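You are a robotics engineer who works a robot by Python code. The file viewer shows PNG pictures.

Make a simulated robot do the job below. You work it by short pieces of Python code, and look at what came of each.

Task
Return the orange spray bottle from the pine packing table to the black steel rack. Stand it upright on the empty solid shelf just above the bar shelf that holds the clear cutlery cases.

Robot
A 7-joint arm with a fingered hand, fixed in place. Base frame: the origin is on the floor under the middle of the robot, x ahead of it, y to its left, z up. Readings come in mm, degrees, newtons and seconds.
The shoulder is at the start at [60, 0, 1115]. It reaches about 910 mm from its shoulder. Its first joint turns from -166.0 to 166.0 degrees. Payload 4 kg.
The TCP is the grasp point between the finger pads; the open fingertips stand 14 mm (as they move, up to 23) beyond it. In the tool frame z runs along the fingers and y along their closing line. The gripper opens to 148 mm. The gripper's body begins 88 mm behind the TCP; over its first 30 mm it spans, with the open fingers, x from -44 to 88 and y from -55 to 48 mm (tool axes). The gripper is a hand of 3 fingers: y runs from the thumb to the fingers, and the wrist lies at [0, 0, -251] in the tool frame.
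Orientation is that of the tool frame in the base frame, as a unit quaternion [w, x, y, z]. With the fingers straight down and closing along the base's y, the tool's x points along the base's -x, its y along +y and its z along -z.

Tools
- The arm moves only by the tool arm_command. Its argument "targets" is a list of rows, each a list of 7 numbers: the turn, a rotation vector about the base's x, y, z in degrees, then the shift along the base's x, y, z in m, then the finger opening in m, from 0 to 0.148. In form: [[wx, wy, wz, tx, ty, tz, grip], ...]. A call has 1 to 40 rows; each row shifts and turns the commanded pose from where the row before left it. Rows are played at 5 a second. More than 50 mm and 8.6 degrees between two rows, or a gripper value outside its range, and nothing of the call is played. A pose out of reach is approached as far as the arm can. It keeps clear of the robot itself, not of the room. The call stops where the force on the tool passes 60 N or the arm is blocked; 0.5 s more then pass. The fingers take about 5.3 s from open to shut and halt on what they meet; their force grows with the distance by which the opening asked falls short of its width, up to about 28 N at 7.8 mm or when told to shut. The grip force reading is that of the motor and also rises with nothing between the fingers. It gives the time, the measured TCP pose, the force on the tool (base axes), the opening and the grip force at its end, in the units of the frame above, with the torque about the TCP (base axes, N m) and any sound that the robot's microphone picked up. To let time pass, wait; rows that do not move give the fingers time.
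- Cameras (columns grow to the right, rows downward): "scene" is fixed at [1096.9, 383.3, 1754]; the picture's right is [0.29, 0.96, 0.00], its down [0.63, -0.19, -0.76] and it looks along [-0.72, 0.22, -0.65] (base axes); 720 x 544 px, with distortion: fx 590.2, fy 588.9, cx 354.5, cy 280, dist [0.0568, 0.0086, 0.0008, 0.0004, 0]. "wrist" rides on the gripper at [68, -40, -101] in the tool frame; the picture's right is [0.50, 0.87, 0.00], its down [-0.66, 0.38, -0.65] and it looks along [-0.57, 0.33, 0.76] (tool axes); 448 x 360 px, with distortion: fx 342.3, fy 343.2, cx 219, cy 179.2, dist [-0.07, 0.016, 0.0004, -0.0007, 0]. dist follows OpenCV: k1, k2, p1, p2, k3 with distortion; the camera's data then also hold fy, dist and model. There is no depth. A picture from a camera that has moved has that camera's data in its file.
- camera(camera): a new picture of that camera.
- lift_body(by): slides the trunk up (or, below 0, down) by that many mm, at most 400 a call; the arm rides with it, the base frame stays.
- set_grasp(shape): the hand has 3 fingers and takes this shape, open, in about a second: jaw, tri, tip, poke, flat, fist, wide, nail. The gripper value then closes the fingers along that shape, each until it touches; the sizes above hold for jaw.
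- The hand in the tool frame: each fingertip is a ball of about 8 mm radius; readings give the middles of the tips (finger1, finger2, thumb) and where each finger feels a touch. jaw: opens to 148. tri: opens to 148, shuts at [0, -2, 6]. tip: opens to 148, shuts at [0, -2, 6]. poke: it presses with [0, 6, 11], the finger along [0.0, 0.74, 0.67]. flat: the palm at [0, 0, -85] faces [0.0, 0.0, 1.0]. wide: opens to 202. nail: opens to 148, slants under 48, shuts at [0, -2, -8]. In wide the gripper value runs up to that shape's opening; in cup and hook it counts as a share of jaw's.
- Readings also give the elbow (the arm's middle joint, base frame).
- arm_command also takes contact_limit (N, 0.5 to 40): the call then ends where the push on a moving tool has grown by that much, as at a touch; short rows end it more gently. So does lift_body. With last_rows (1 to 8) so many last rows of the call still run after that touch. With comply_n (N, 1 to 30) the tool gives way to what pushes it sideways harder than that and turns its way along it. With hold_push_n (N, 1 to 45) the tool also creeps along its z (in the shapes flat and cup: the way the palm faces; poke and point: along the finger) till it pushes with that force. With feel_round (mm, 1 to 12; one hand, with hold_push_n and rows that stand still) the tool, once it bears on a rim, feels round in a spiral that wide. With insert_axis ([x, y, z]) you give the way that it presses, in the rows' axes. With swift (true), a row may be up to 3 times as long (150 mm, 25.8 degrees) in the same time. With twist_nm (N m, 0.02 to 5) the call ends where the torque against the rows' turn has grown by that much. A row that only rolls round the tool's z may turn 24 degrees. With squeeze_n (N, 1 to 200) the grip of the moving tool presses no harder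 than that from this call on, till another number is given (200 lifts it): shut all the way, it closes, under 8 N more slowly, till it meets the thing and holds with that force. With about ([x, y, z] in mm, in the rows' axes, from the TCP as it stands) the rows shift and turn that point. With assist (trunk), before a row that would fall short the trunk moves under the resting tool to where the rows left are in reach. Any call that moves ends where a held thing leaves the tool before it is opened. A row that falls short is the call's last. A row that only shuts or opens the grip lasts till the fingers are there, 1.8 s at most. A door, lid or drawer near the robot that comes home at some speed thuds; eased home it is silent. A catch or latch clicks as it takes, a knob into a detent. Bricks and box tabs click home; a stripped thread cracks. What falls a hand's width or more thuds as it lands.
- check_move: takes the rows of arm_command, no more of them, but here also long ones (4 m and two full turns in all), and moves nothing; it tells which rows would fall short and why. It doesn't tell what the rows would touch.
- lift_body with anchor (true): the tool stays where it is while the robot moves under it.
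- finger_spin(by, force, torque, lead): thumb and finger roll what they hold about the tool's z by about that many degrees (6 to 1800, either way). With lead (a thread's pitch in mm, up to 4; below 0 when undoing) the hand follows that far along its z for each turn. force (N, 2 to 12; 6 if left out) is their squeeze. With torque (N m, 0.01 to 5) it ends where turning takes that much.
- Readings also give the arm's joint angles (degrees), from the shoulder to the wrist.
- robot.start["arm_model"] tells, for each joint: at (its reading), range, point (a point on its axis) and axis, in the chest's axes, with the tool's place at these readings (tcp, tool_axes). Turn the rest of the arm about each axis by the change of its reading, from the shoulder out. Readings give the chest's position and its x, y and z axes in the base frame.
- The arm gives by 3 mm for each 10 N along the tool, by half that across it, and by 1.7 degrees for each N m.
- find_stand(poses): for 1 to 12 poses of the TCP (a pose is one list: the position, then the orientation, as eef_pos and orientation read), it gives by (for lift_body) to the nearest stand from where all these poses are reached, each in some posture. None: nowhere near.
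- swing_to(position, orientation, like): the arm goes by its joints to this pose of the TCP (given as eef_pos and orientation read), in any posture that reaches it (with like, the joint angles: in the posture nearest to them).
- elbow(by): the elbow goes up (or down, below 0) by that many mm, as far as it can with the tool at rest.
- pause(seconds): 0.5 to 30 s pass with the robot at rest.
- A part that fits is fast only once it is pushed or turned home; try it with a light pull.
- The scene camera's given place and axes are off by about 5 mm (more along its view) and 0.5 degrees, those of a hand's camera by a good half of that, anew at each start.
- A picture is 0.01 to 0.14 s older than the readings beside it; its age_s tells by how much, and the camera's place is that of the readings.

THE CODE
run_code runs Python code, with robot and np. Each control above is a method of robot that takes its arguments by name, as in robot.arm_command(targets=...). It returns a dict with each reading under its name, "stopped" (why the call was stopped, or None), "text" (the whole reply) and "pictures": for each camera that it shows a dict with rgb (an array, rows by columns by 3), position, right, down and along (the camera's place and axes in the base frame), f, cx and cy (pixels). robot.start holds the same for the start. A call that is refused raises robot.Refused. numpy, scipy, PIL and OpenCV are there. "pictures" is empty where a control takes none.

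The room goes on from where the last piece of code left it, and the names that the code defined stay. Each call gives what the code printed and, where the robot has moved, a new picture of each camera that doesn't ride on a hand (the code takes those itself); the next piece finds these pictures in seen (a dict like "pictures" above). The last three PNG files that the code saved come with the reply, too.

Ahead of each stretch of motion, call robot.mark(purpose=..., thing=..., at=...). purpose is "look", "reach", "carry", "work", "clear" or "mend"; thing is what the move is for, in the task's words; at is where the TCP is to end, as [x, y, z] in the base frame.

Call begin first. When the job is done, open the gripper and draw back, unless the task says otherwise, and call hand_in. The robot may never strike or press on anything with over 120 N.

Request:
begin()

```text
The code runs in /workdir/runs/start0.
t: 0.0
eef_pos: [303.7, 258.0, 1359.7]
orientation: [0.0, 0.0, 1.0, 0.0]
contact_force: [0.4, 0.2, 0.1]
torque: [-0.04, -0.04, -0.01]
width: 147.8
gripper_force: 0.1
shape: jaw
fingertips: [[71.4, 41.3, 6.9], [-71.0, 41.0, 5.8], [0.1, -82.6, 5.9]]
joint angles: [-47.3, 6.5, -0.8, 59.4, 0.1, 114.0, -43.5]
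elbow: [111.1, 52.7, 1446.4]
trunk travel left (down, up): [-550.0, 40.0]
chest position: [0.1, -0.3, 1114.6]
chest axes: [[1.0, 0.0, 0.0], [0.0, 1.0, -0.0001], [0.0, 0.0001, 1.0]]
at 0 s; pictures: scene
```

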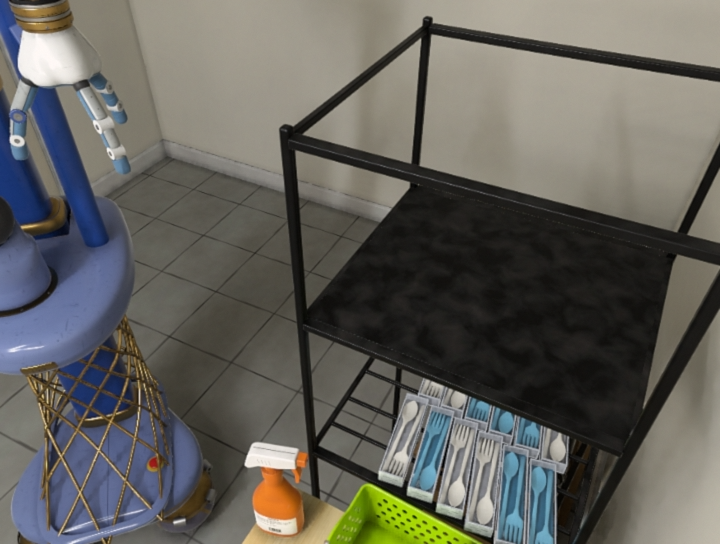

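```python
from PIL import Image
import cv2
print(robot.start.keys())
print(robot.start['arm_model'])
s=robot.camera(camera='scene')['pictures']['scene']
w=robot.camera(camera='wrist')['pictures']['wrist']
print({k:v for k,v in s.items() if k!='rgb'})
print({k:v for k,v in w.items() if k!='rgb'})
S0=s;W0=w
Image.fromarray(s['rgb']).resize((1440,1088),Image.LANCZOS).save('s.png')
Image.fromarray(w['rgb']).resize((896,720),Image.LANCZOS).save('w.png')
Image.fromarray(s['rgb'][420:544,220:380]).resize((1280,992),Image.LANCZOS).save('b.png')
```

```text
dict_keys(['stopped', 'text', 't', 'eef_pos', 'orientation', 'contact_force', 'torque', 'width', 'gripper_force', 'shape', 'fingertips', 'joint angles', 'elbow', 'trunk travel left (down, up)', 'chest position', 'chest axes', 'pictures', 'arm_model'])
{'at': [-47.28, 6.53, -0.85, 59.44, 0.09, 114.03, -43.53], 'range': [[-164.0, 164.0], [-84.0, 118.0], [-147.0, 147.0], [2.0, 147.0], [-164.0, 164.0], [-115.0, 115.0], [-172.0, 172.0]], 'point': [[60.0, -0.1, -161.7], [60.0, -0.1, 0.2], [67.8, 8.3, 100.5], [111.0, 54.2, 330.5], [165.8, 112.0, 406.0], [304.1, 257.7, 495.5], [304.1, 257.6, 425.5]], 'axis': [[0.0, 0.0001, -1.0], [-0.7346, 0.6784, 0.0001], [0.0771, 0.0834, 0.9935], [-0.7246, 0.6891, -0.0016], [0.6289, 0.6622, 0.4073], [-0.7251, 0.6887, -0.0002], [0.0002, 0.0, -1.0]], 'slides': [False, False, False, False, False, False, False], 'tcp': [304.1, 257.6, 244.9], 'tool_axes': [[-1.0, 0.0, -0.0002], [0.0, 1.0, 0.0], [0.0002, 0.0, -1.0]]}
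{'position': array([1096.9,  383.3, 1754. ]), 'right': array([0.2912, 0.9567, 0.    ]), 'down': array([ 0.6265, -0.1907, -0.7557]), 'along': array([-0.723 ,  0.22  , -0.6549]), 'f': 590.2, 'cx': 354.5, 'cy': 280.0, 'fy': 588.9, 'dist': array([0.0568, 0.0086, 0.0008, 0.0004, 0.    ]), 'model': 'radial', 'age_s': 0.112}
{'position': array([ 236.8,  218.4, 1460.9]), 'right': array([-0.5018,  0.865 ,  0.0014]), 'down': array([0.6546, 0.3787, 0.6542]), 'along': array([ 0.5655,  0.3292, -0.7562]), 'f': 342.3, 'cx': 219.0, 'cy': 179.2, 'fy': 343.2, 'dist': array([-0.07  ,  0.016 ,  0.0004, -0.0007,  0.    ]), 'model': 'radial', 'age_s': 0.043}
at 0 s; pictures: s.png, w.png, b.png
```

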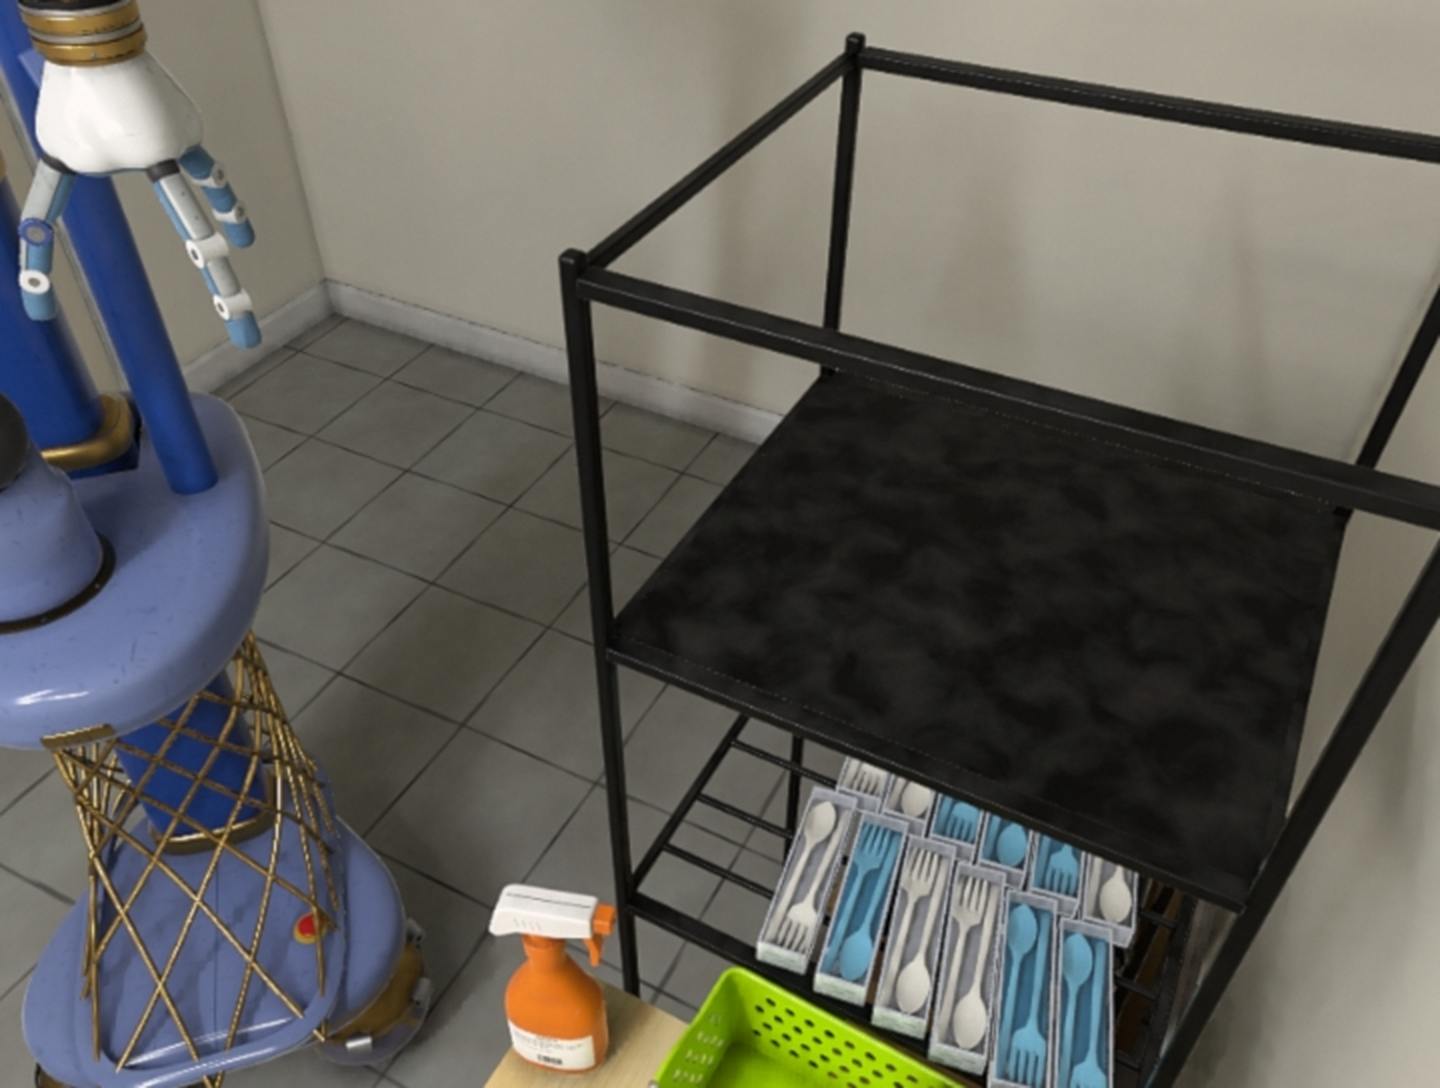

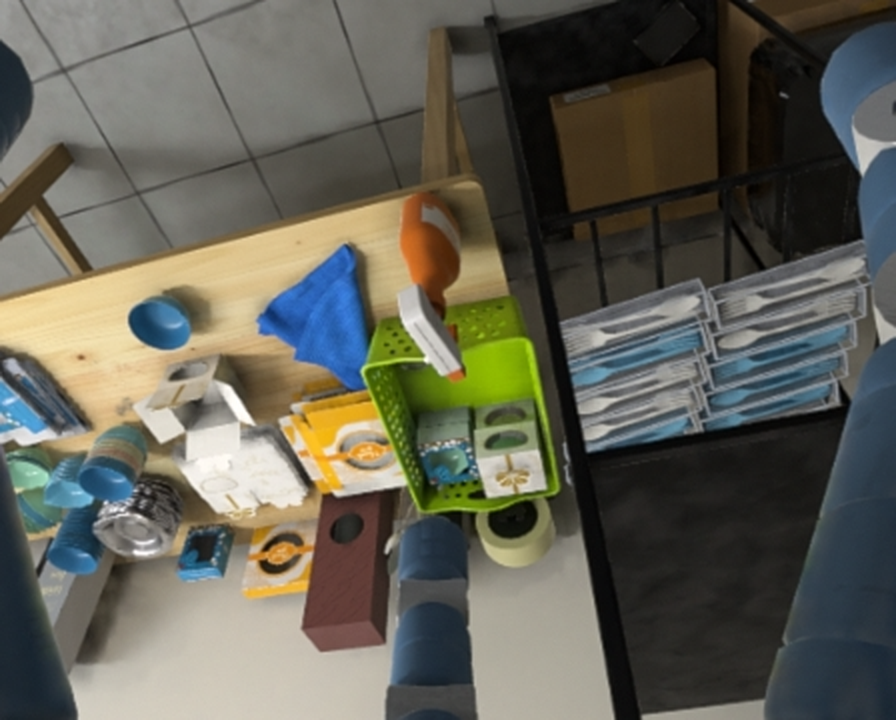

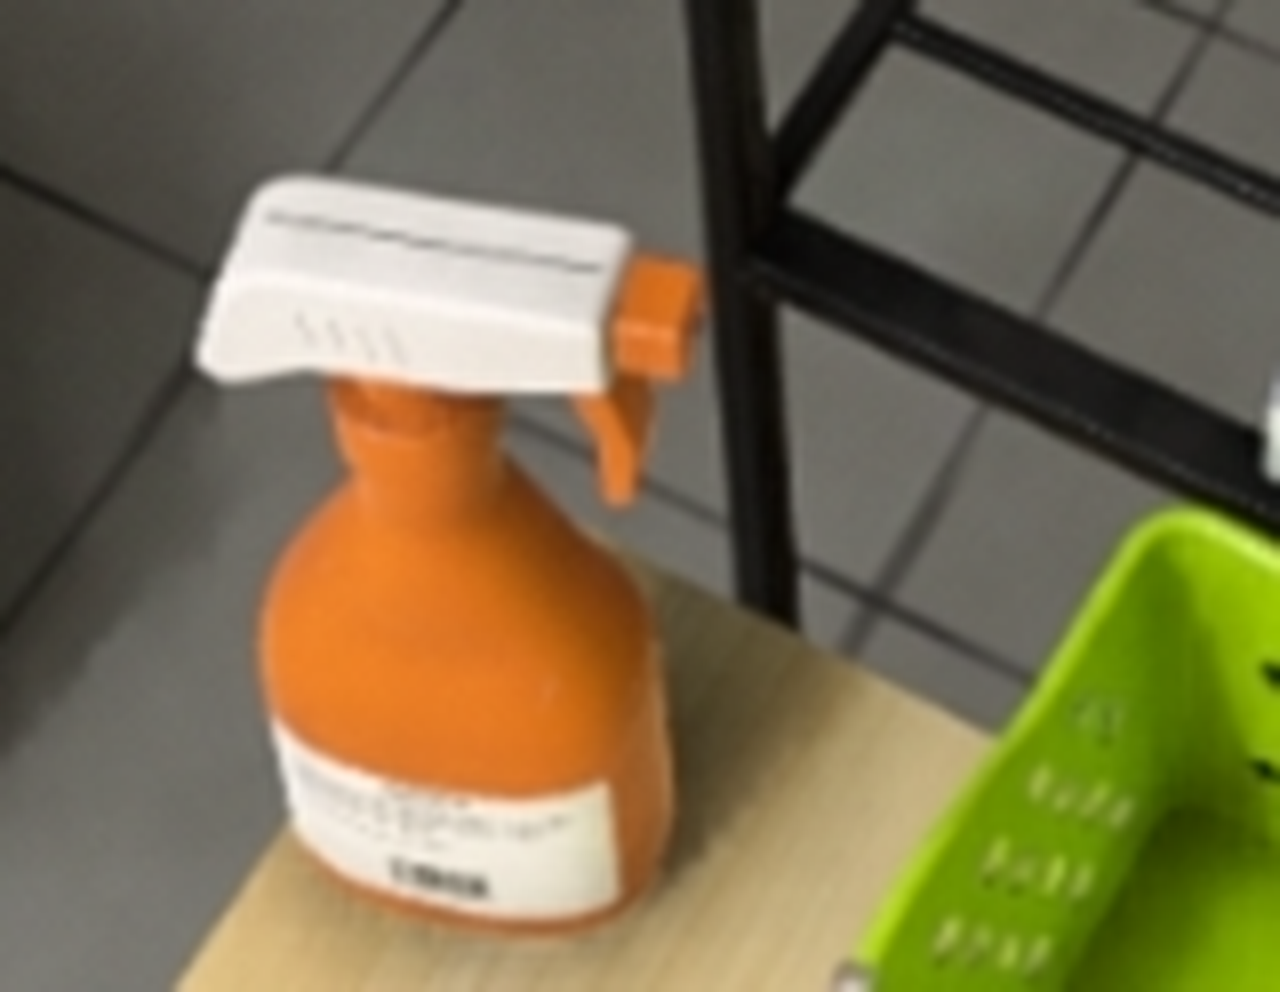

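```python
def K(p): return np.array([[p['f'],0,p['cx']],[0,p['fy'],p['cy']],[0,0,1.]])
def Rm(p): return np.array([p['right'],p['down'],p['along']])
def ray(p,u,v):
    x=cv2.undistortPoints(np.array([[[u,v]]],float),K(p),np.array(p['dist']))[0,0]
    d=Rm(p).T@np.array([x[0],x[1],1.]); return np.array(p['position']),d/np.linalg.norm(d)
def proj(p,X):
    X=np.atleast_2d(np.array(X,float)); c=(Rm(p)@(X-p['position']).T).T
    return cv2.projectPoints(c,np.zeros(3),np.zeros(3),K(p),np.array(p['dist']))[0][:,0]
def onz(p,u,v,z):
    o,d=ray(p,u,v); return o+d*(z-o[2])/d[2]
def tri(*obs):
    A=np.zeros((3,3));b=np.zeros(3);rs=[]
    for p,u,v in obs:
        o,d=ray(p,u,v);M=np.eye(3)-np.outer(d,d);A+=M;b+=M@o;rs.append((o,M))
    X=np.linalg.solve(A,b)
    return X.round(1),[round(float(np.linalg.norm(M@(X-o))),1) for o,M in rs]
from PIL import ImageDraw
def crop(p,x0,y0,x1,y1,k,name,gamma=1.,pts=None,step=10):
    a=(255*(p['rgb'][y0:y1,x0:x1]/255.)**gamma).astype(np.uint8)
    im=Image.fromarray(a).resize(((x1-x0)*k,(y1-y0)*k),Image.BICUBIC);d=ImageDraw.Draw(im)
    for x in range((x0//step+1)*step,x1,step):
        X=(x-x0+.5)*k;d.line([X,0,X,8],fill='red');d.text((X+2,8),str(x),fill='red')
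    for y in range((y0//step+1)*step,y1,step):
        Y=(y-y0+.5)*k;d.line([0,Y,8,Y],fill='red');d.text((10,Y-4),str(y),fill='red')
    if pts is not None:
        for u,v in proj(p,pts):
            X=(u-x0+.5)*k;Y=(v-y0+.5)*k;d.ellipse([X-2,Y-2,X+2,Y+2],fill='magenta')
    im.save(name)
crop(W0,180,80,300,210,8,'a.png')
crop(W0,220,0,448,360,4,'b.png',gamma=.6,step=20)
crop(S0,270,300,620,544,4,'c.png',gamma=.6,step=20)
```

```text
at 0 s; pictures: a.png, b.png, c.png
```

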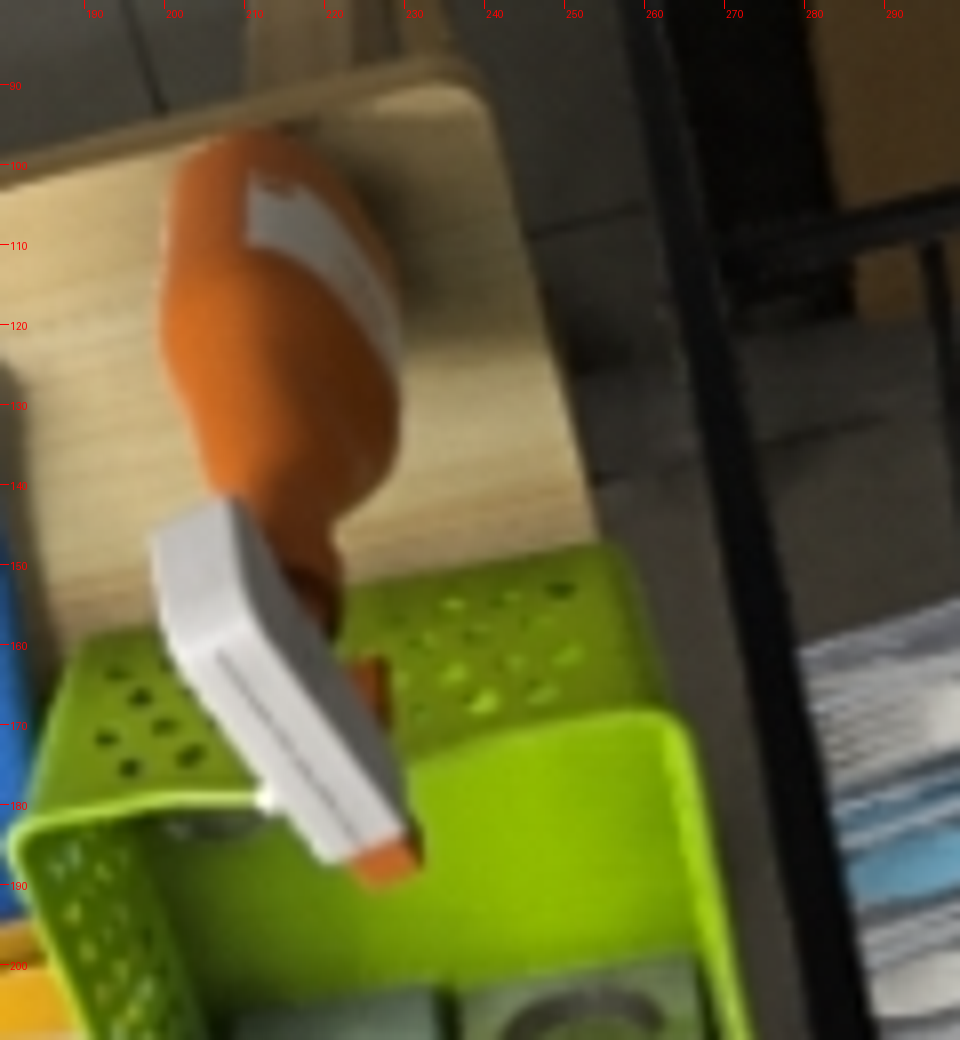

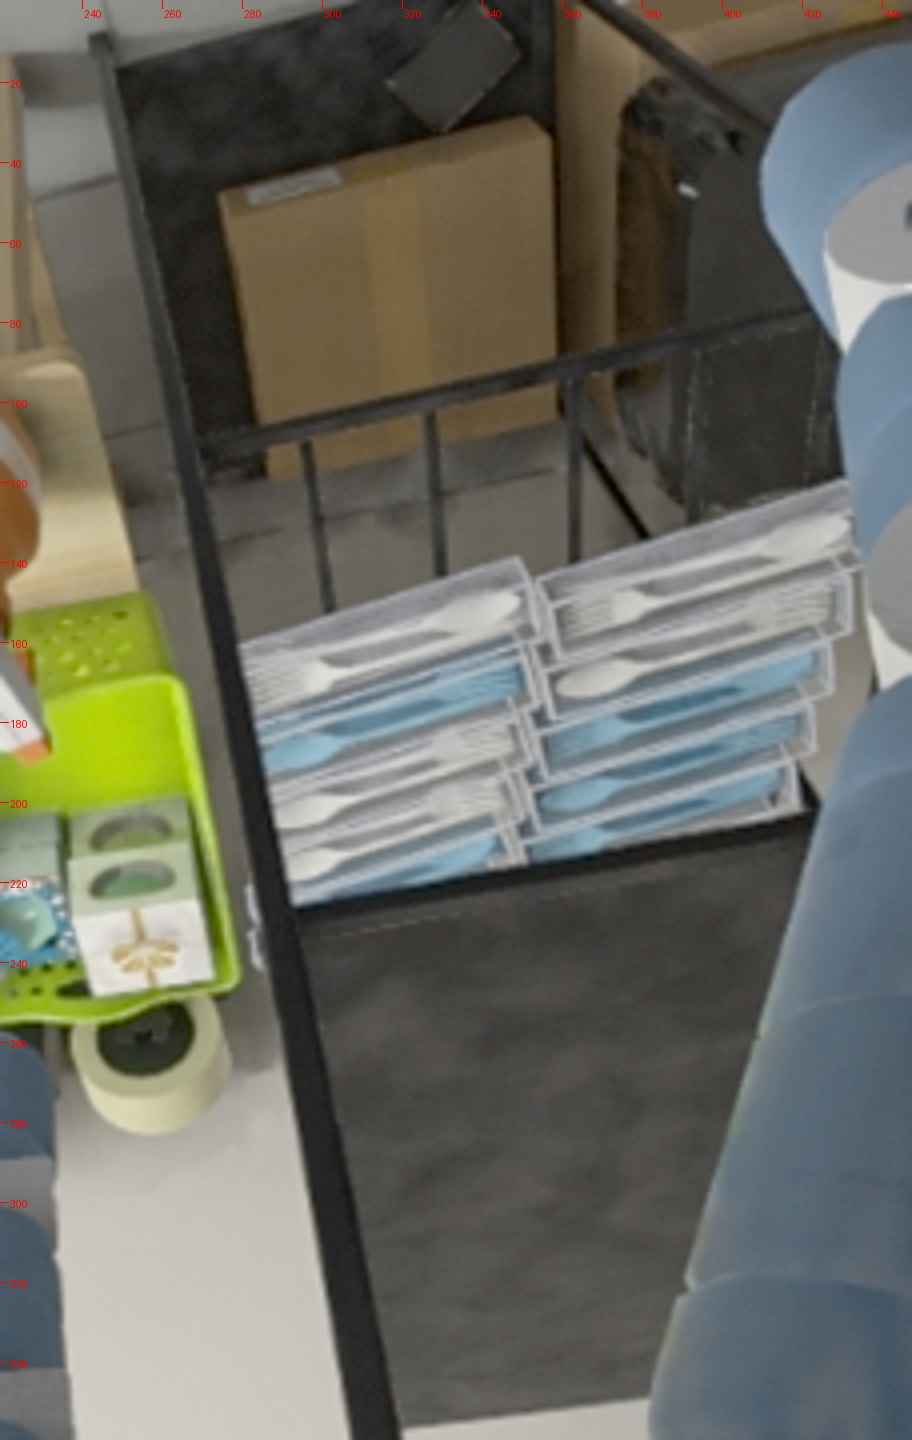

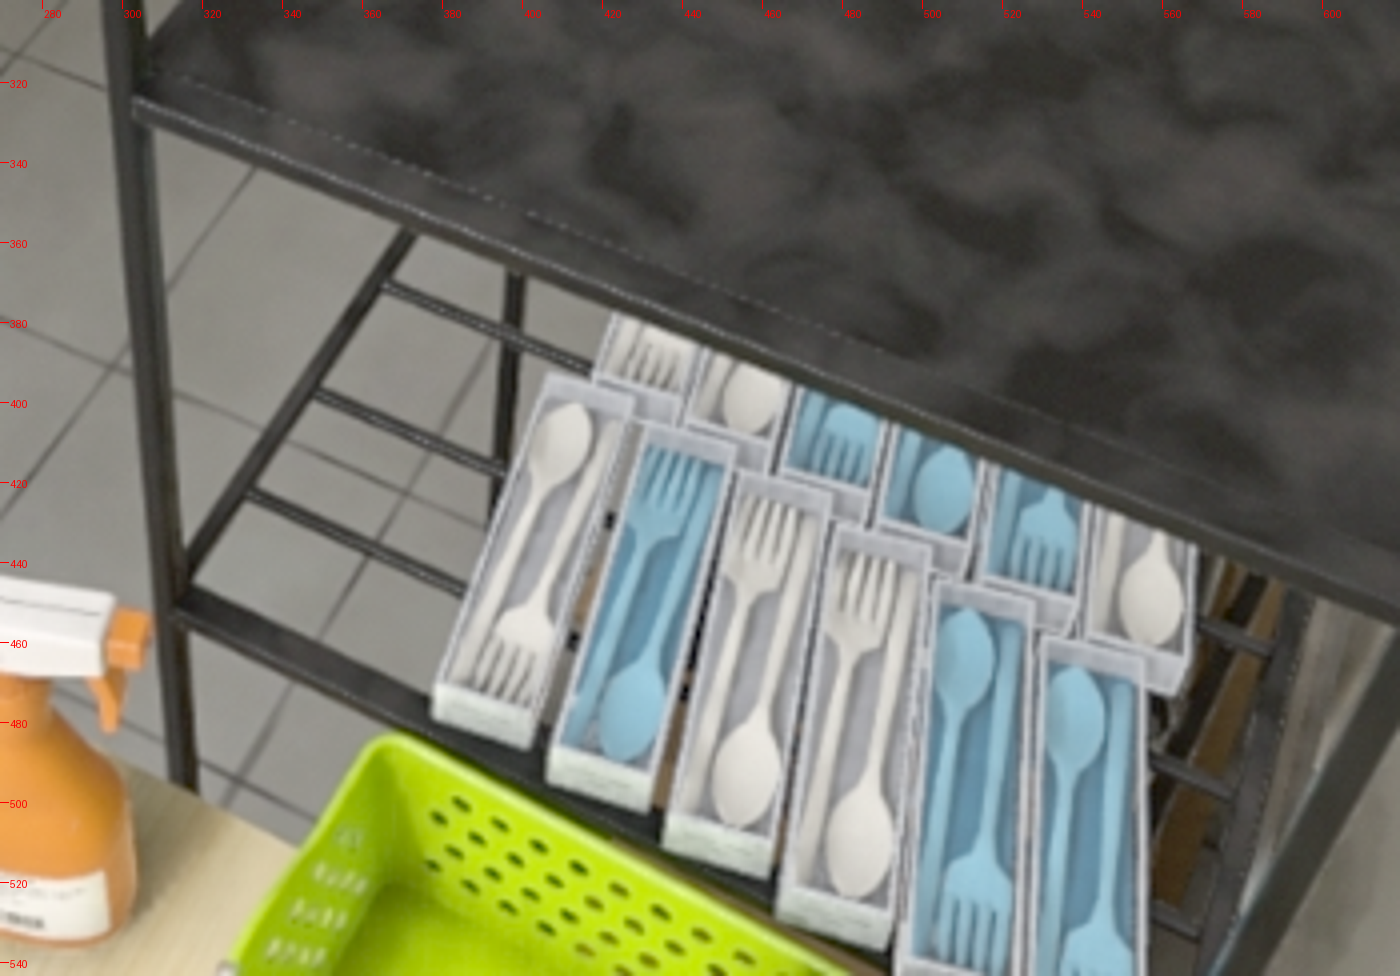

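```python
print('head rear',tri((S0,252.75,446.5),(W0,206.75,161)))
print('head front',tri((S0,294.5,453),(W0,224.25,184.5)))
print('trigger tip',tri((S0,297,482.5),(W0,225.5,162)))
print('basket corner',tri((S0,365.75,484.5),(W0,263.5,169.7)))
print('shelf corner',tri((S0,303.3,323),(W0,292,230)))
print('bar corner',tri((S0,314.5,449.5),(W0,268.3,113.3)))
print('case',tri((S0,406.3,393.3),(W0,351,142.5)))
print('bar1',tri((S0,331.5,422.3),(W0,296,110.5)))
print('bar2',tri((S0,348.5,397.5),(W0,327,102.5)))
print('bar3',tri((S0,365,370.5),(W0,362.5,94)))
print('spoon',tri((S0,410,409),(W0,339.5,151.5)))
crop(S0,230,430,330,544,10,'a.png')
crop(S0,260,0,720,340,3,'b.png',gamma=.6,step=20)
crop(S0,540,200,720,544,4,'c.png',gamma=.6,step=20)
```

```text
head rear (array([567.2, 385.7, 984.7]), [0.2, 0.2])
head front (array([598. , 441.3, 986.2]), [1.3, 1.3])
trigger tip (array([600.6, 443. , 912.7]), [2.3, 2.3])
basket corner (array([608.8, 551.1, 863.5]), [0.1, 0.1])
shelf corner (array([ 499.1,  488.1, 1149.8]), [0.0, 0.0])
bar corner (array([499.1, 490.7, 829.8]), [0.4, 0.4])
case (array([453.7, 678.4, 859.4]), [3.8, 3.8])
bar1 (array([460.2, 532.4, 840.7]), [0.4, 0.4])
bar2 (array([413.9, 578. , 838.2]), [1.4, 1.4])
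bar3 (array([361.6, 627.2, 840.3]), [2.4, 2.4])
spoon (array([486.1, 674.5, 855.8]), [2.5, 2.5])
at 0 s; pictures: a.png, b.png, c.png
```

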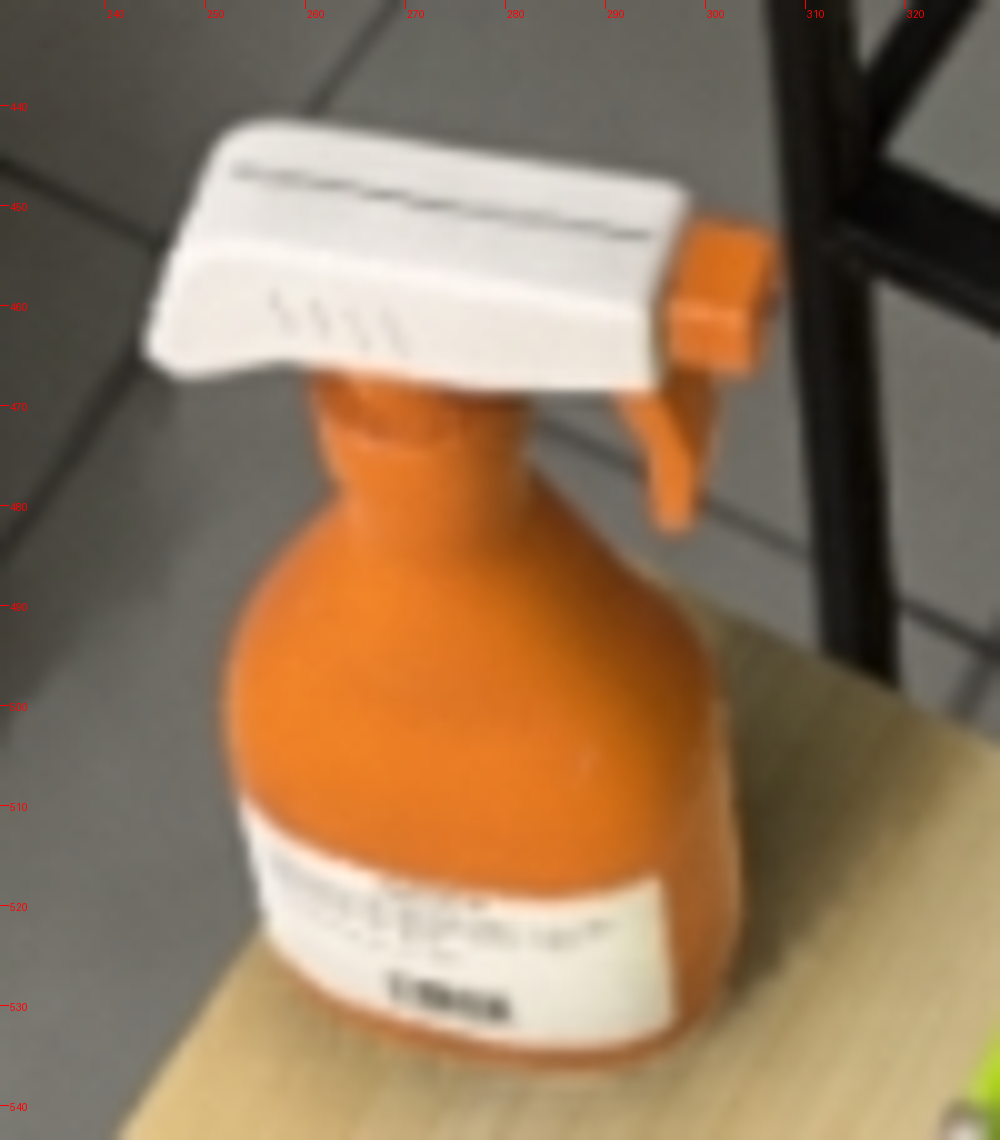

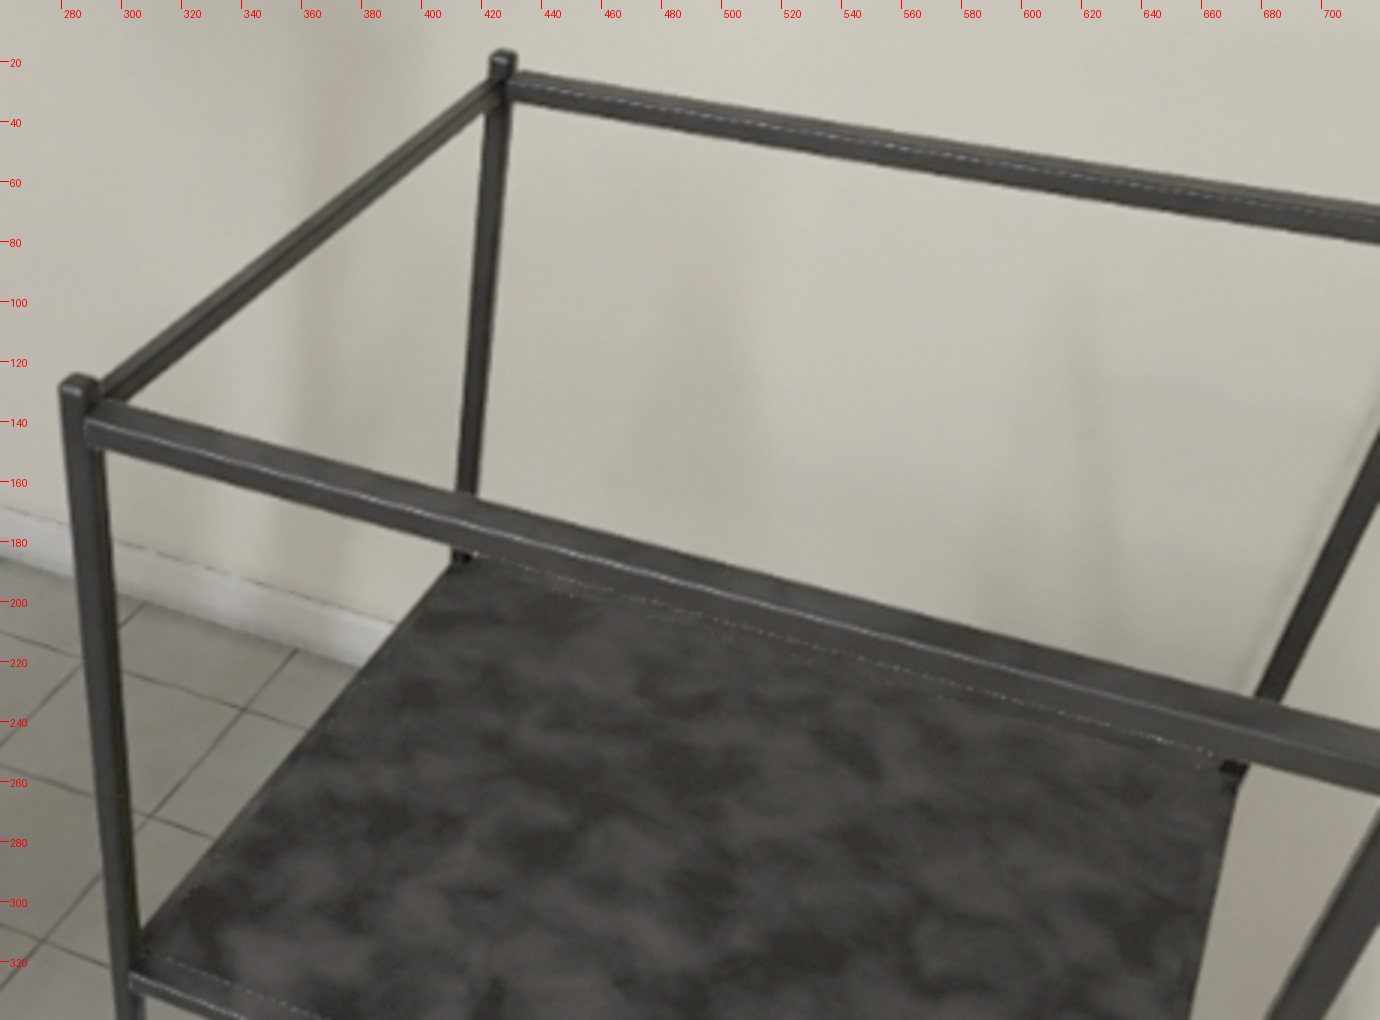

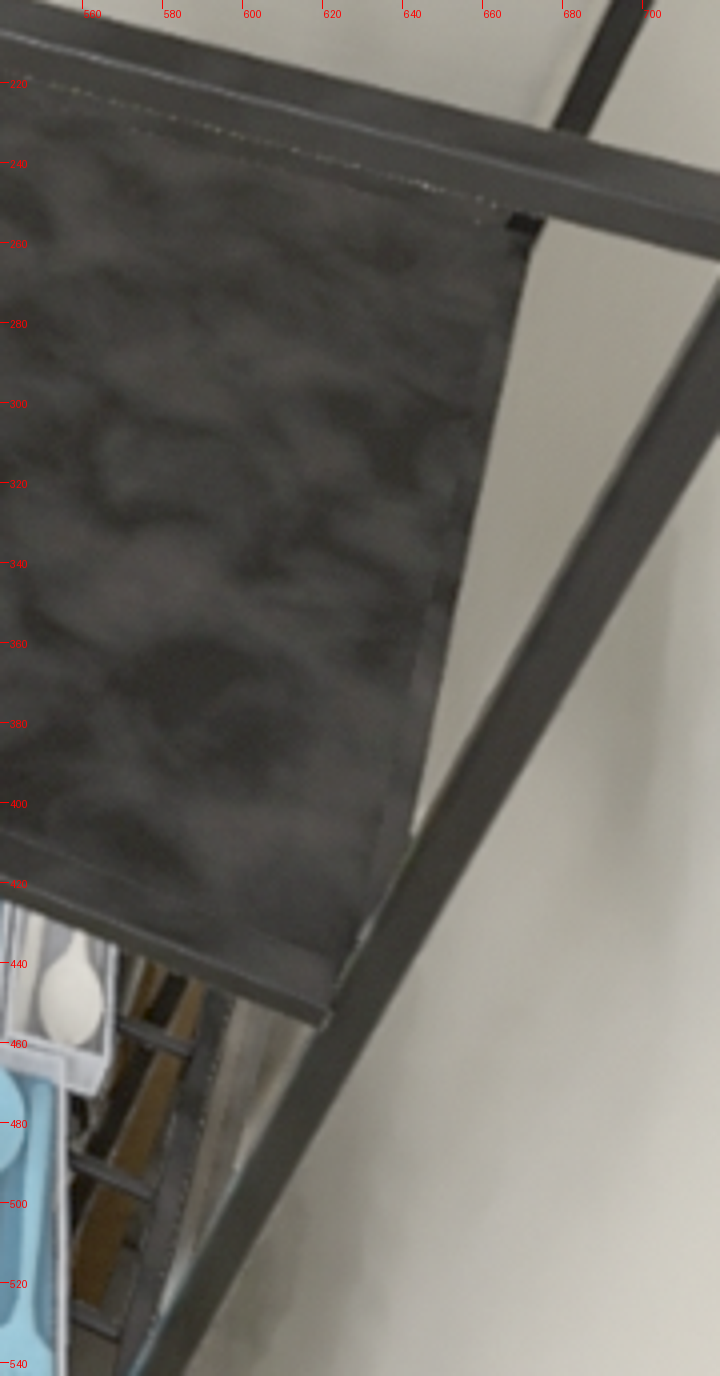

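```python
np.set_printoptions(precision=1,suppress=True)
for z in (1145,1155,1165):
    print(z,[onz(S0,u,v,z) for u,v in [(302,320),(413,187),(670,256),(627,453)]])
    print('  wrist dashed', onz(W0,298,233,z),onz(W0,405,214,z),' far edge',onz(W0,321,356,z),onz(W0,380,350,z))
    print('  scene edge', onz(S0,307,309,z),onz(S0,409,189,z), 'far',onz(S0,672,262,z),onz(S0,642,407,z))
def onvert(p,u,v,xy):
    o,d=ray(p,u,v);t=(np.array(xy)-o[:2])@d[:2]/(d[:2]@d[:2]);return o+t*d
A=onz(S0,302,320,1155);B=onz(S0,413,187,1155)
print('top A',onvert(S0,285.5,127,A[:2]),'top B',onvert(S0,427,18,B[:2]))
print('rail A',onvert(S0,286,138,A[:2]),onvert(S0,286,145,A[:2]),'rail B',onvert(S0,426,27,B[:2]),onvert(S0,426,33,B[:2]))
print('foot',onvert(W0,244,9,A[:2]))
for z in (720,740,760,780):
    print(z,'table side S',onz(S0,294,486,z),onz(S0,329,504,z),' W',onz(W0,241,95,z),onz(W0,254.5,146,z))
    print(z,'table front S',onz(S0,255.5,523,z),onz(S0,241,543,z),' W',onz(W0,180,103,z),onz(W0,230,90,z))
```

```text
1145 [array([ 487.7,  488.5, 1145. ]), array([ 195.5,  775.1, 1145. ]), array([ 516.4, 1095.8, 1145. ]), array([ 810.6,  801.1, 1145. ])]
  wrist dashed [ 504.   503.8 1145. ] [ 399.6  608.3 1145. ]  far edge [ 819.6  828.6 1145. ] [ 732.1  929.1 1145. ]
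  scene edge [ 467.2  500.9 1145. ] [ 199.9  765.2 1145. ] far [ 530.4 1088.4 1145. ] [ 760.   859.9 1145. ]
1155 [array([ 497.7,  486.8, 1155. ]), array([ 210.3,  768.7, 1155. ]), array([ 526. , 1084.1, 1155. ]), array([ 815.3,  794.3, 1155. ])]
  wrist dashed [ 495.6  494.7 1155. ] [ 394.5  596.  1155. ]  far edge [ 801.1  809.3 1155. ] [ 716.4  906.6 1155. ]
  scene edge [ 477.6  499.  1155. ] [ 214.7  759.  1155. ] far [ 539.7 1076.8 1155. ] [ 765.6  852.  1155. ]
1165 [array([ 507.7,  485.1, 1165. ]), array([ 225.1,  762.3, 1165. ]), array([ 535.5, 1072.4, 1165. ]), array([ 820. ,  787.4, 1165. ])]
  wrist dashed [ 487.1  485.7 1165. ] [ 389.3  583.6 1165. ]  far edge [ 782.7  790.  1165. ] [ 700.7  884.1 1165. ]
  scene edge [ 487.9  497.  1165. ] [ 229.4  752.7 1165. ] far [ 549.  1065.2 1165. ] [ 771.1  844.2 1165. ]
top A [ 497.7  486.3 1454.5] top B [ 210.7  769.7 1457.4]
rail A [ 497.6  485.8 1441.3] [ 497.5  485.1 1432.8] rail B [ 210.6  769.3 1444.2] [ 210.9  770.  1435.3]
foot [498.2 486.3  23.2]
720 table side S [493.4 447.  720. ] [547.4 501.1 720. ]  W [537. 454. 720.] [643.6 564.1 720. ]
720 table front S [542.9 365.7 720. ] [570.8 335.7 720. ]  W [628.4 338.1 720. ] [539.1 424.8 720. ]
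740 table side S [505.  445.8 740. ] [558.1 498.9 740. ]  W [528.9 447.6 740. ] [632.6 554.8 740. ]
740 table front S [553.7 366.  740. ] [581.  336.6 740. ]  W [617.8 334.9 740. ] [530.9 419.2 740. ]
760 table side S [516.7 444.5 760. ] [568.7 496.6 760. ]  W [520.8 441.3 760. ] [621.6 545.5 760. ]
760 table front S [564.4 366.4 760. ] [591.2 337.5 760. ]  W [607.3 331.7 760. ] [522.8 413.6 760. ]
780 table side S [528.4 443.3 780. ] [579.3 494.3 780. ]  W [512.7 434.9 780. ] [610.7 536.1 780. ]
780 table front S [575.1 366.7 780. ] [601.4 338.5 780. ]  W [596.7 328.4 780. ] [514.6 408.1 780. ]
at 0 s; pictures: none, as the robot has not moved
```

```python
from scipy.optimize import least_squares
from scipy.spatial import ConvexHull
def ring(c,yaw,a,b,z,n=72):
    t=np.linspace(0,2*np.pi,n,endpoint=False);e1=np.array([np.cos(yaw),np.sin(yaw)]);e2=np.array([-e1[1],e1[0]])
    xy=np.array(c)+np.outer(a*np.cos(t),e1)+np.outer(b*np.sin(t),e2);return np.c_[xy,np.full(n,z)]
sS=np.array([(224,700),(238,800),(256,880),(272,945),(330,1010),(430,1052),(560,1070),(650,1055),(715,1000),(742,920),(735,800),(722,710)])/10+[229.5,429.5]
sW=np.array([(160,330),(166,250),(176,180),(210,145),(250,130),(300,148),(350,190),(395,265),(402,340),(402,430)])/8+[179.5,79.5]
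def sd(p,P,q):
    h=ConvexHull(proj(p,P));return (q@h.equations[:,:2].T+h.equations[:,2]).max(1)
def res(x):
    P=np.vstack([ring(x[:2],np.radians(x[2]),x[3],x[4],z) for z in (x[5],x[5]+105)])
    return np.r_[sd(S0,P,sS),sd(W0,P,sW),(x[2]-61)/3,(x[5]-767)/5]
r=least_squares(res,[577,403,61,42,27,767],diff_step=1e-4);print(r.x,r.fun)
x=r.x
P=np.vstack([ring(x[:2],np.radians(x[2]),x[3],x[4],z,36) for z in (x[5],x[5]+70,x[5]+105)]+[ring(x[:2],0,15,15,z,20) for z in (920,950)])
crop(S0,230,430,330,544,10,'a.png',pts=P);crop(W0,180,80,300,210,8,'b.png',pts=P)
```

```text
[579.2 407.6  61.8  41.8  27.4 772.8] [-0.1  0.6  0.4  0.5  0.  -0.6 -0.   0.6 -0.2 -0.4  0.2 -0.2 -0.1 -0.1
 -0.4 -1.   0.1 -0.1 -0.3  0.4  0.5 -0.   0.3  1.2]
at 0 s; pictures: a.png, b.png
```

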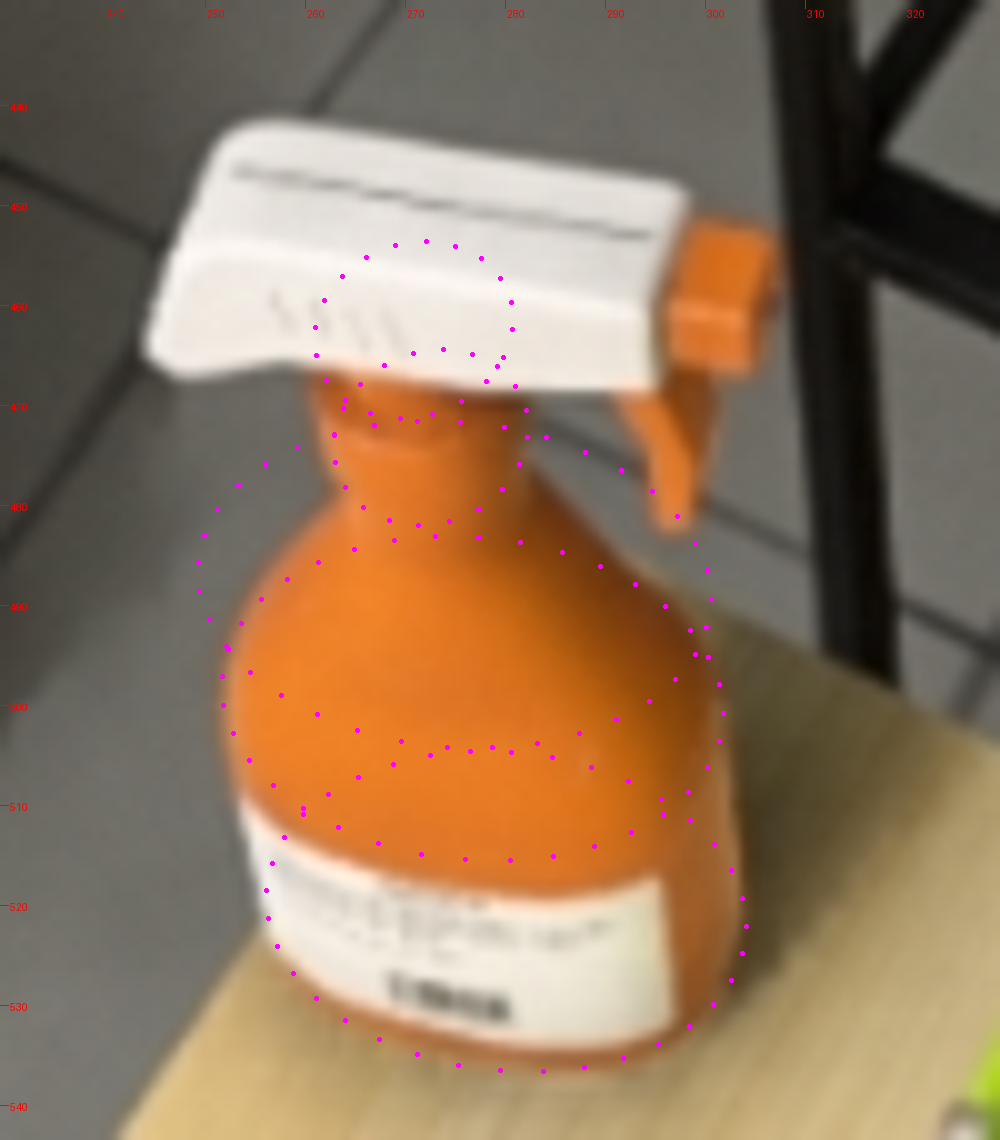

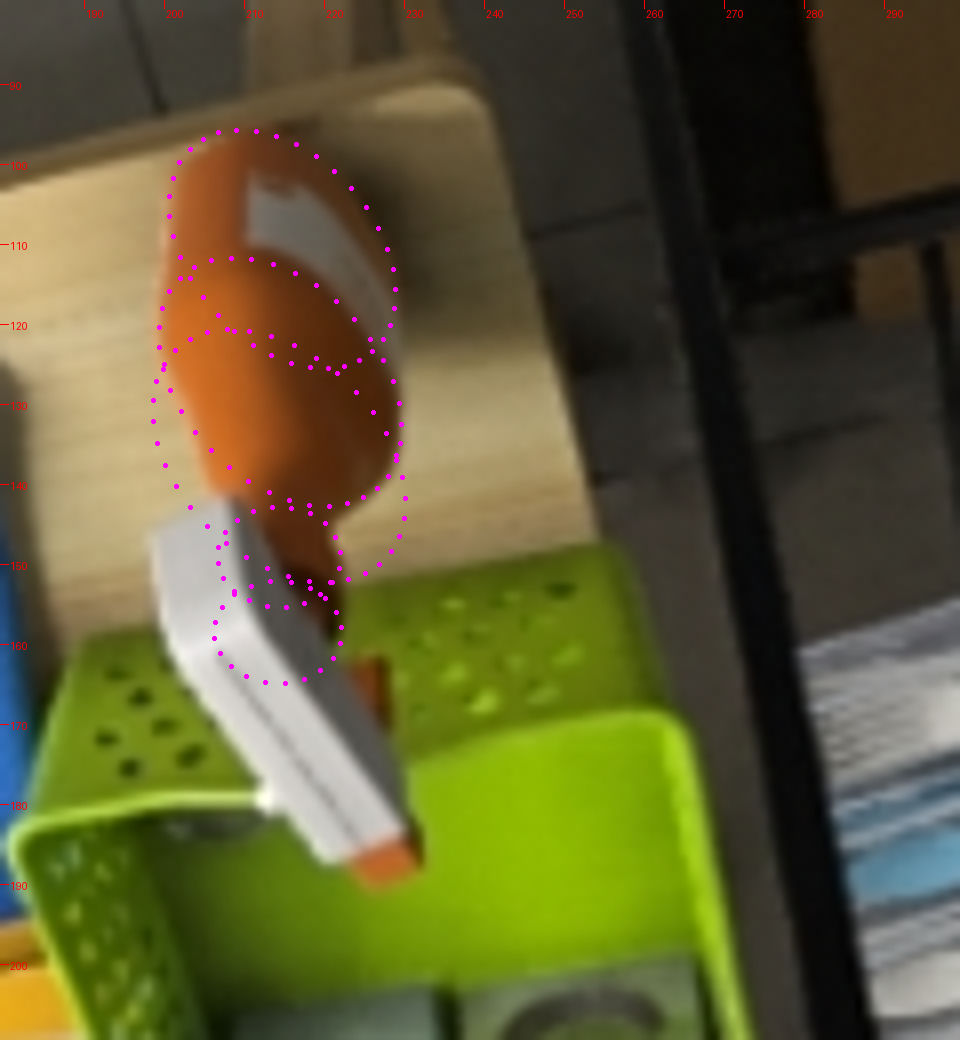

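```python
from scipy.spatial.transform import Rotation as Rot
def Rq(q): return Rot.from_quat([q[1],q[2],q[3],q[0]])
def qR(R): q=R.as_quat();return [float(q[3]),*map(float,q[:3])]
def ori(h,p):
    h,p=np.radians([h,p]);z=np.array([np.cos(h)*np.cos(p),np.sin(h)*np.cos(p),-np.sin(p)]);y=np.array([np.sin(h),-np.cos(h),0]);return Rot.from_matrix(np.c_[np.cross(y,z),y,z])
def rows(p0,R0,poses):
    out=[];p0=np.array(p0,float)
    for p,R,g in poses:
        out.append([*map(float,(R*R0.inv()).as_rotvec(degrees=True)),*map(float,(np.array(p)-p0)/1000),float(g)]);p0=np.array(p,float);R0=R
    a=np.array(out);print('n',len(a),'max turn %.1f shift %.1f'%(np.linalg.norm(a[:,:3],axis=1).max(),np.linalg.norm(a[:,3:6],axis=1).max()*1000))
    return out
AM=robot.start['arm_model']
def fk(q,chest=(0,0,1114.6)):
    R=Rot.identity();t=np.zeros(3);pts=[]
    for i in range(7):
        p=np.array(AM['point'][i]);pts.append(R.apply(p)+t+chest)
        r=Rot.from_rotvec(np.array(AM['axis'][i])*np.radians(q[i]-AM['at'][i]));t=t+R.apply(p-r.apply(p));R=R*r
    return R.apply(AM['tcp'])+t+chest,R*Rot.from_matrix(np.array(AM['tool_axes']).T),np.array(pts)
def ik(p,R,q):
    q=np.array(q,float)
    def e(q):
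        a,b,_=fk(q);return np.r_[a-p,(b*R.inv()).as_rotvec()*250]
    for _ in range(30):
        e0=e(q);J=np.array([(e(q+d*.01)-e0)/.01 for d in np.eye(7)]).T
        dq=-J.T@np.linalg.solve(J@J.T+1e-3*np.eye(6),e0);q+=dq*min(1,5/max(1e-9,abs(dq).max()))
        if np.linalg.norm(e0)<.1:break
    return q
st=robot.start;p0=np.array(st['eef_pos']);R0=Rq(st['orientation'])
H,PIT=61.5,20
Rg=ori(H,PIT);G=np.array([579,407,828.]);zg=Rg.apply([0,0,1]);PRE=G-130*zg
print(PRE)
def ease(n,a=.2):
    t=(np.arange(n)+.5)/n;v=np.minimum(1,np.minimum(t,1-t)/a);return np.cumsum(v)/v.sum()
roll0=(ori(H,90).inv()*R0).as_rotvec(degrees=True);print(roll0)
poses=[(p0+(PRE-p0)*s,ori(H,90+(PIT-90)*s)*Rot.from_rotvec(roll0*(1-s),degrees=True),.148+(.088-.148)*min(1,s*1.4)) for s in ease(24)]
T=rows(p0,R0,poses)
print(robot.check_move(targets=T)['text'])
q=st['joint angles']
for p,R,g in poses:
    q=ik(p,R,q);P=fk(q)[2];print(p,q,P[3],P[5])
print('platform',[onz(S0,u,v,900) for u,v in [(133,270),(115,205),(100,340),(30,372)]])
print(robot.find_stand(poses=[[*map(float,G),*qR(Rg)],[*map(float,PRE),*qR(Rg)],[431,700,1215,*qR(Rg)],[330,518,1240,*qR(Rg)]])['text'])
```

```text
[520.7 299.6 872.5]
[   0.    -0.  -118.5]
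n 24 max turn 7.2 shift 27.9
every row is in reach
fingertips at the last pose, as now bent (base frame): [[571.0, 307.0, 937.0], [548.0, 264.0, 804.0], [452.0, 344.0, 870.0]]
[ 304.9  258.2 1357.1] [-47.2   6.1  -0.9  60.4   0.2 113.1 -42.9] [ 109.5   52.5 1445.6] [ 304.1  256.9 1607.7]
[ 308.4  258.9 1349.1] [-47.    4.9  -1.2  63.6   0.5 110.1 -41.5] [ 105.    46.9 1447.1] [ 305.3  253.2 1599.6]
[ 314.3  260.  1335.9] [-46.6   3.1  -1.7  68.5   1.1 105.2 -39. ] [  98.2   38.6 1449. ] [ 307.2  247.  1586.1]
[ 322.5  261.6 1317.4] [-46.    0.8  -2.4  74.8   1.9  98.6 -35.7] [  89.8   28.5 1450.9] [ 309.9  238.4 1566.6]
[ 333.1  263.6 1293.6] [-45.2  -1.5  -3.2  82.2   3.1  90.4 -31.7] [  80.8   17.8 1452.3] [ 313.5  227.4 1540.8]
[ 344.4  265.8 1268.3] [-44.3  -3.5  -4.   89.4   4.5  81.8 -27.7] [  73.1    9.  1453. ] [ 317.3  215.9 1512.3]
[ 355.7  268.  1242.9] [-43.4  -4.9  -4.8  96.1   6.3  73.4 -24.1] [  67.6    2.7 1453.3] [ 321.3  204.5 1482.9]
[ 367.   270.1 1217.5] [-42.4  -5.7  -5.7 102.3   8.7  65.  -21.2] [  64.4   -1.1 1453.4] [ 325.4  193.4 1452.4]
[ 378.3  272.3 1192.2] [-41.5  -5.9  -6.8 108.   11.9  56.7 -19.3] [  63.9   -2.5 1453.4] [ 329.6  182.6 1421. ]
[ 389.6  274.5 1166.8] [-40.8  -5.4  -8.  113.3  16.4  48.6 -18.8] [  66.4   -1.4 1453.3] [ 334.1  172.1 1388.7]
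[ 400.9  276.7 1141.4] [-40.3  -4.2  -9.6 118.   23.   40.9 -20.5] [  72.5    2.4 1453.2] [ 338.8  162.1 1355.5]
[ 412.2  278.8 1116.1] [-40.   -2.1 -11.4 122.3  33.2  34.  -25.9] [  82.5    9.2 1452.5] [ 343.7  152.5 1321.4]
[ 423.5  281.  1090.7] [-39.2   0.9 -12.9 125.9  48.6  28.9 -36.6] [  96.9   19.4 1450.8] [ 348.9  143.5 1286.5]
[ 434.8  283.2 1065.3] [-37.1   4.9 -13.  128.8  69.1  26.9 -52.4] [ 116.2   32.  1447.2] [ 354.5  134.9 1250.8]
[ 446.1  285.3 1040. ] [-34.4   9.8 -12.3 130.9  89.8  28.6 -68.5] [ 140.8   45.7 1440.4] [ 360.3  127.  1214.3]
[ 457.4  287.5 1014.6] [-32.7  15.6 -12.4 132.1 105.9  33.7 -80.1] [ 169.5   60.7 1429.4] [ 366.5  119.8 1177.1]
[468.7 289.7 989.3] [-31.2  22.2 -12.5 132.3 116.7  40.7 -86.2] [ 201.1   75.9 1413.1] [ 373.   113.2 1139.2]
[480.  291.8 963.9] [-29.3  29.2 -12.  131.5 123.8  48.3 -88.5] [ 234.1   88.9 1391.2] [ 379.9  107.3 1100.8]
[491.3 294.  938.5] [-27.   36.5 -10.7 129.7 128.3  55.4 -88.6] [ 267.1   97.7 1364.2] [ 387.3  102.2 1061.8]
[501.9 296.  914.7] [-24.5  43.3  -9.  127.  131.   61.4 -87.3] [ 296.3  101.4 1335.1] [ 394.5   98.1 1024.8]
[510.1 297.6 896.2] [-22.5  48.6  -7.5 124.3 132.4  65.5 -85.8] [ 317.2  101.3 1310.3] [400.4  95.4 995.7]
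[516.  298.7 883. ] [-21.1  52.3  -6.3 122.1 132.9  68.  -84.4] [ 330.9   99.8 1291.8] [404.8  93.8 974.9]
[519.5 299.4 875.1] [-20.2  54.6  -5.6 120.6 133.1  69.4 -83.5] [ 338.5   98.4 1280.3] [407.5  92.9 962.3]
[520.7 299.6 872.5] [-19.9  55.3  -5.4 120.1 133.2  69.9 -83.1] [ 341.    97.8 1276.4] [408.4  92.6 958.1]
platform [array([-23.1, 206.3, 900. ]), array([-306.1,  168.9,  900. ]), array([180.7, 141.1, 900. ]), array([227.8,  22.3, 900. ])]
by: 0.0
at 0 s; pictures: scene
```

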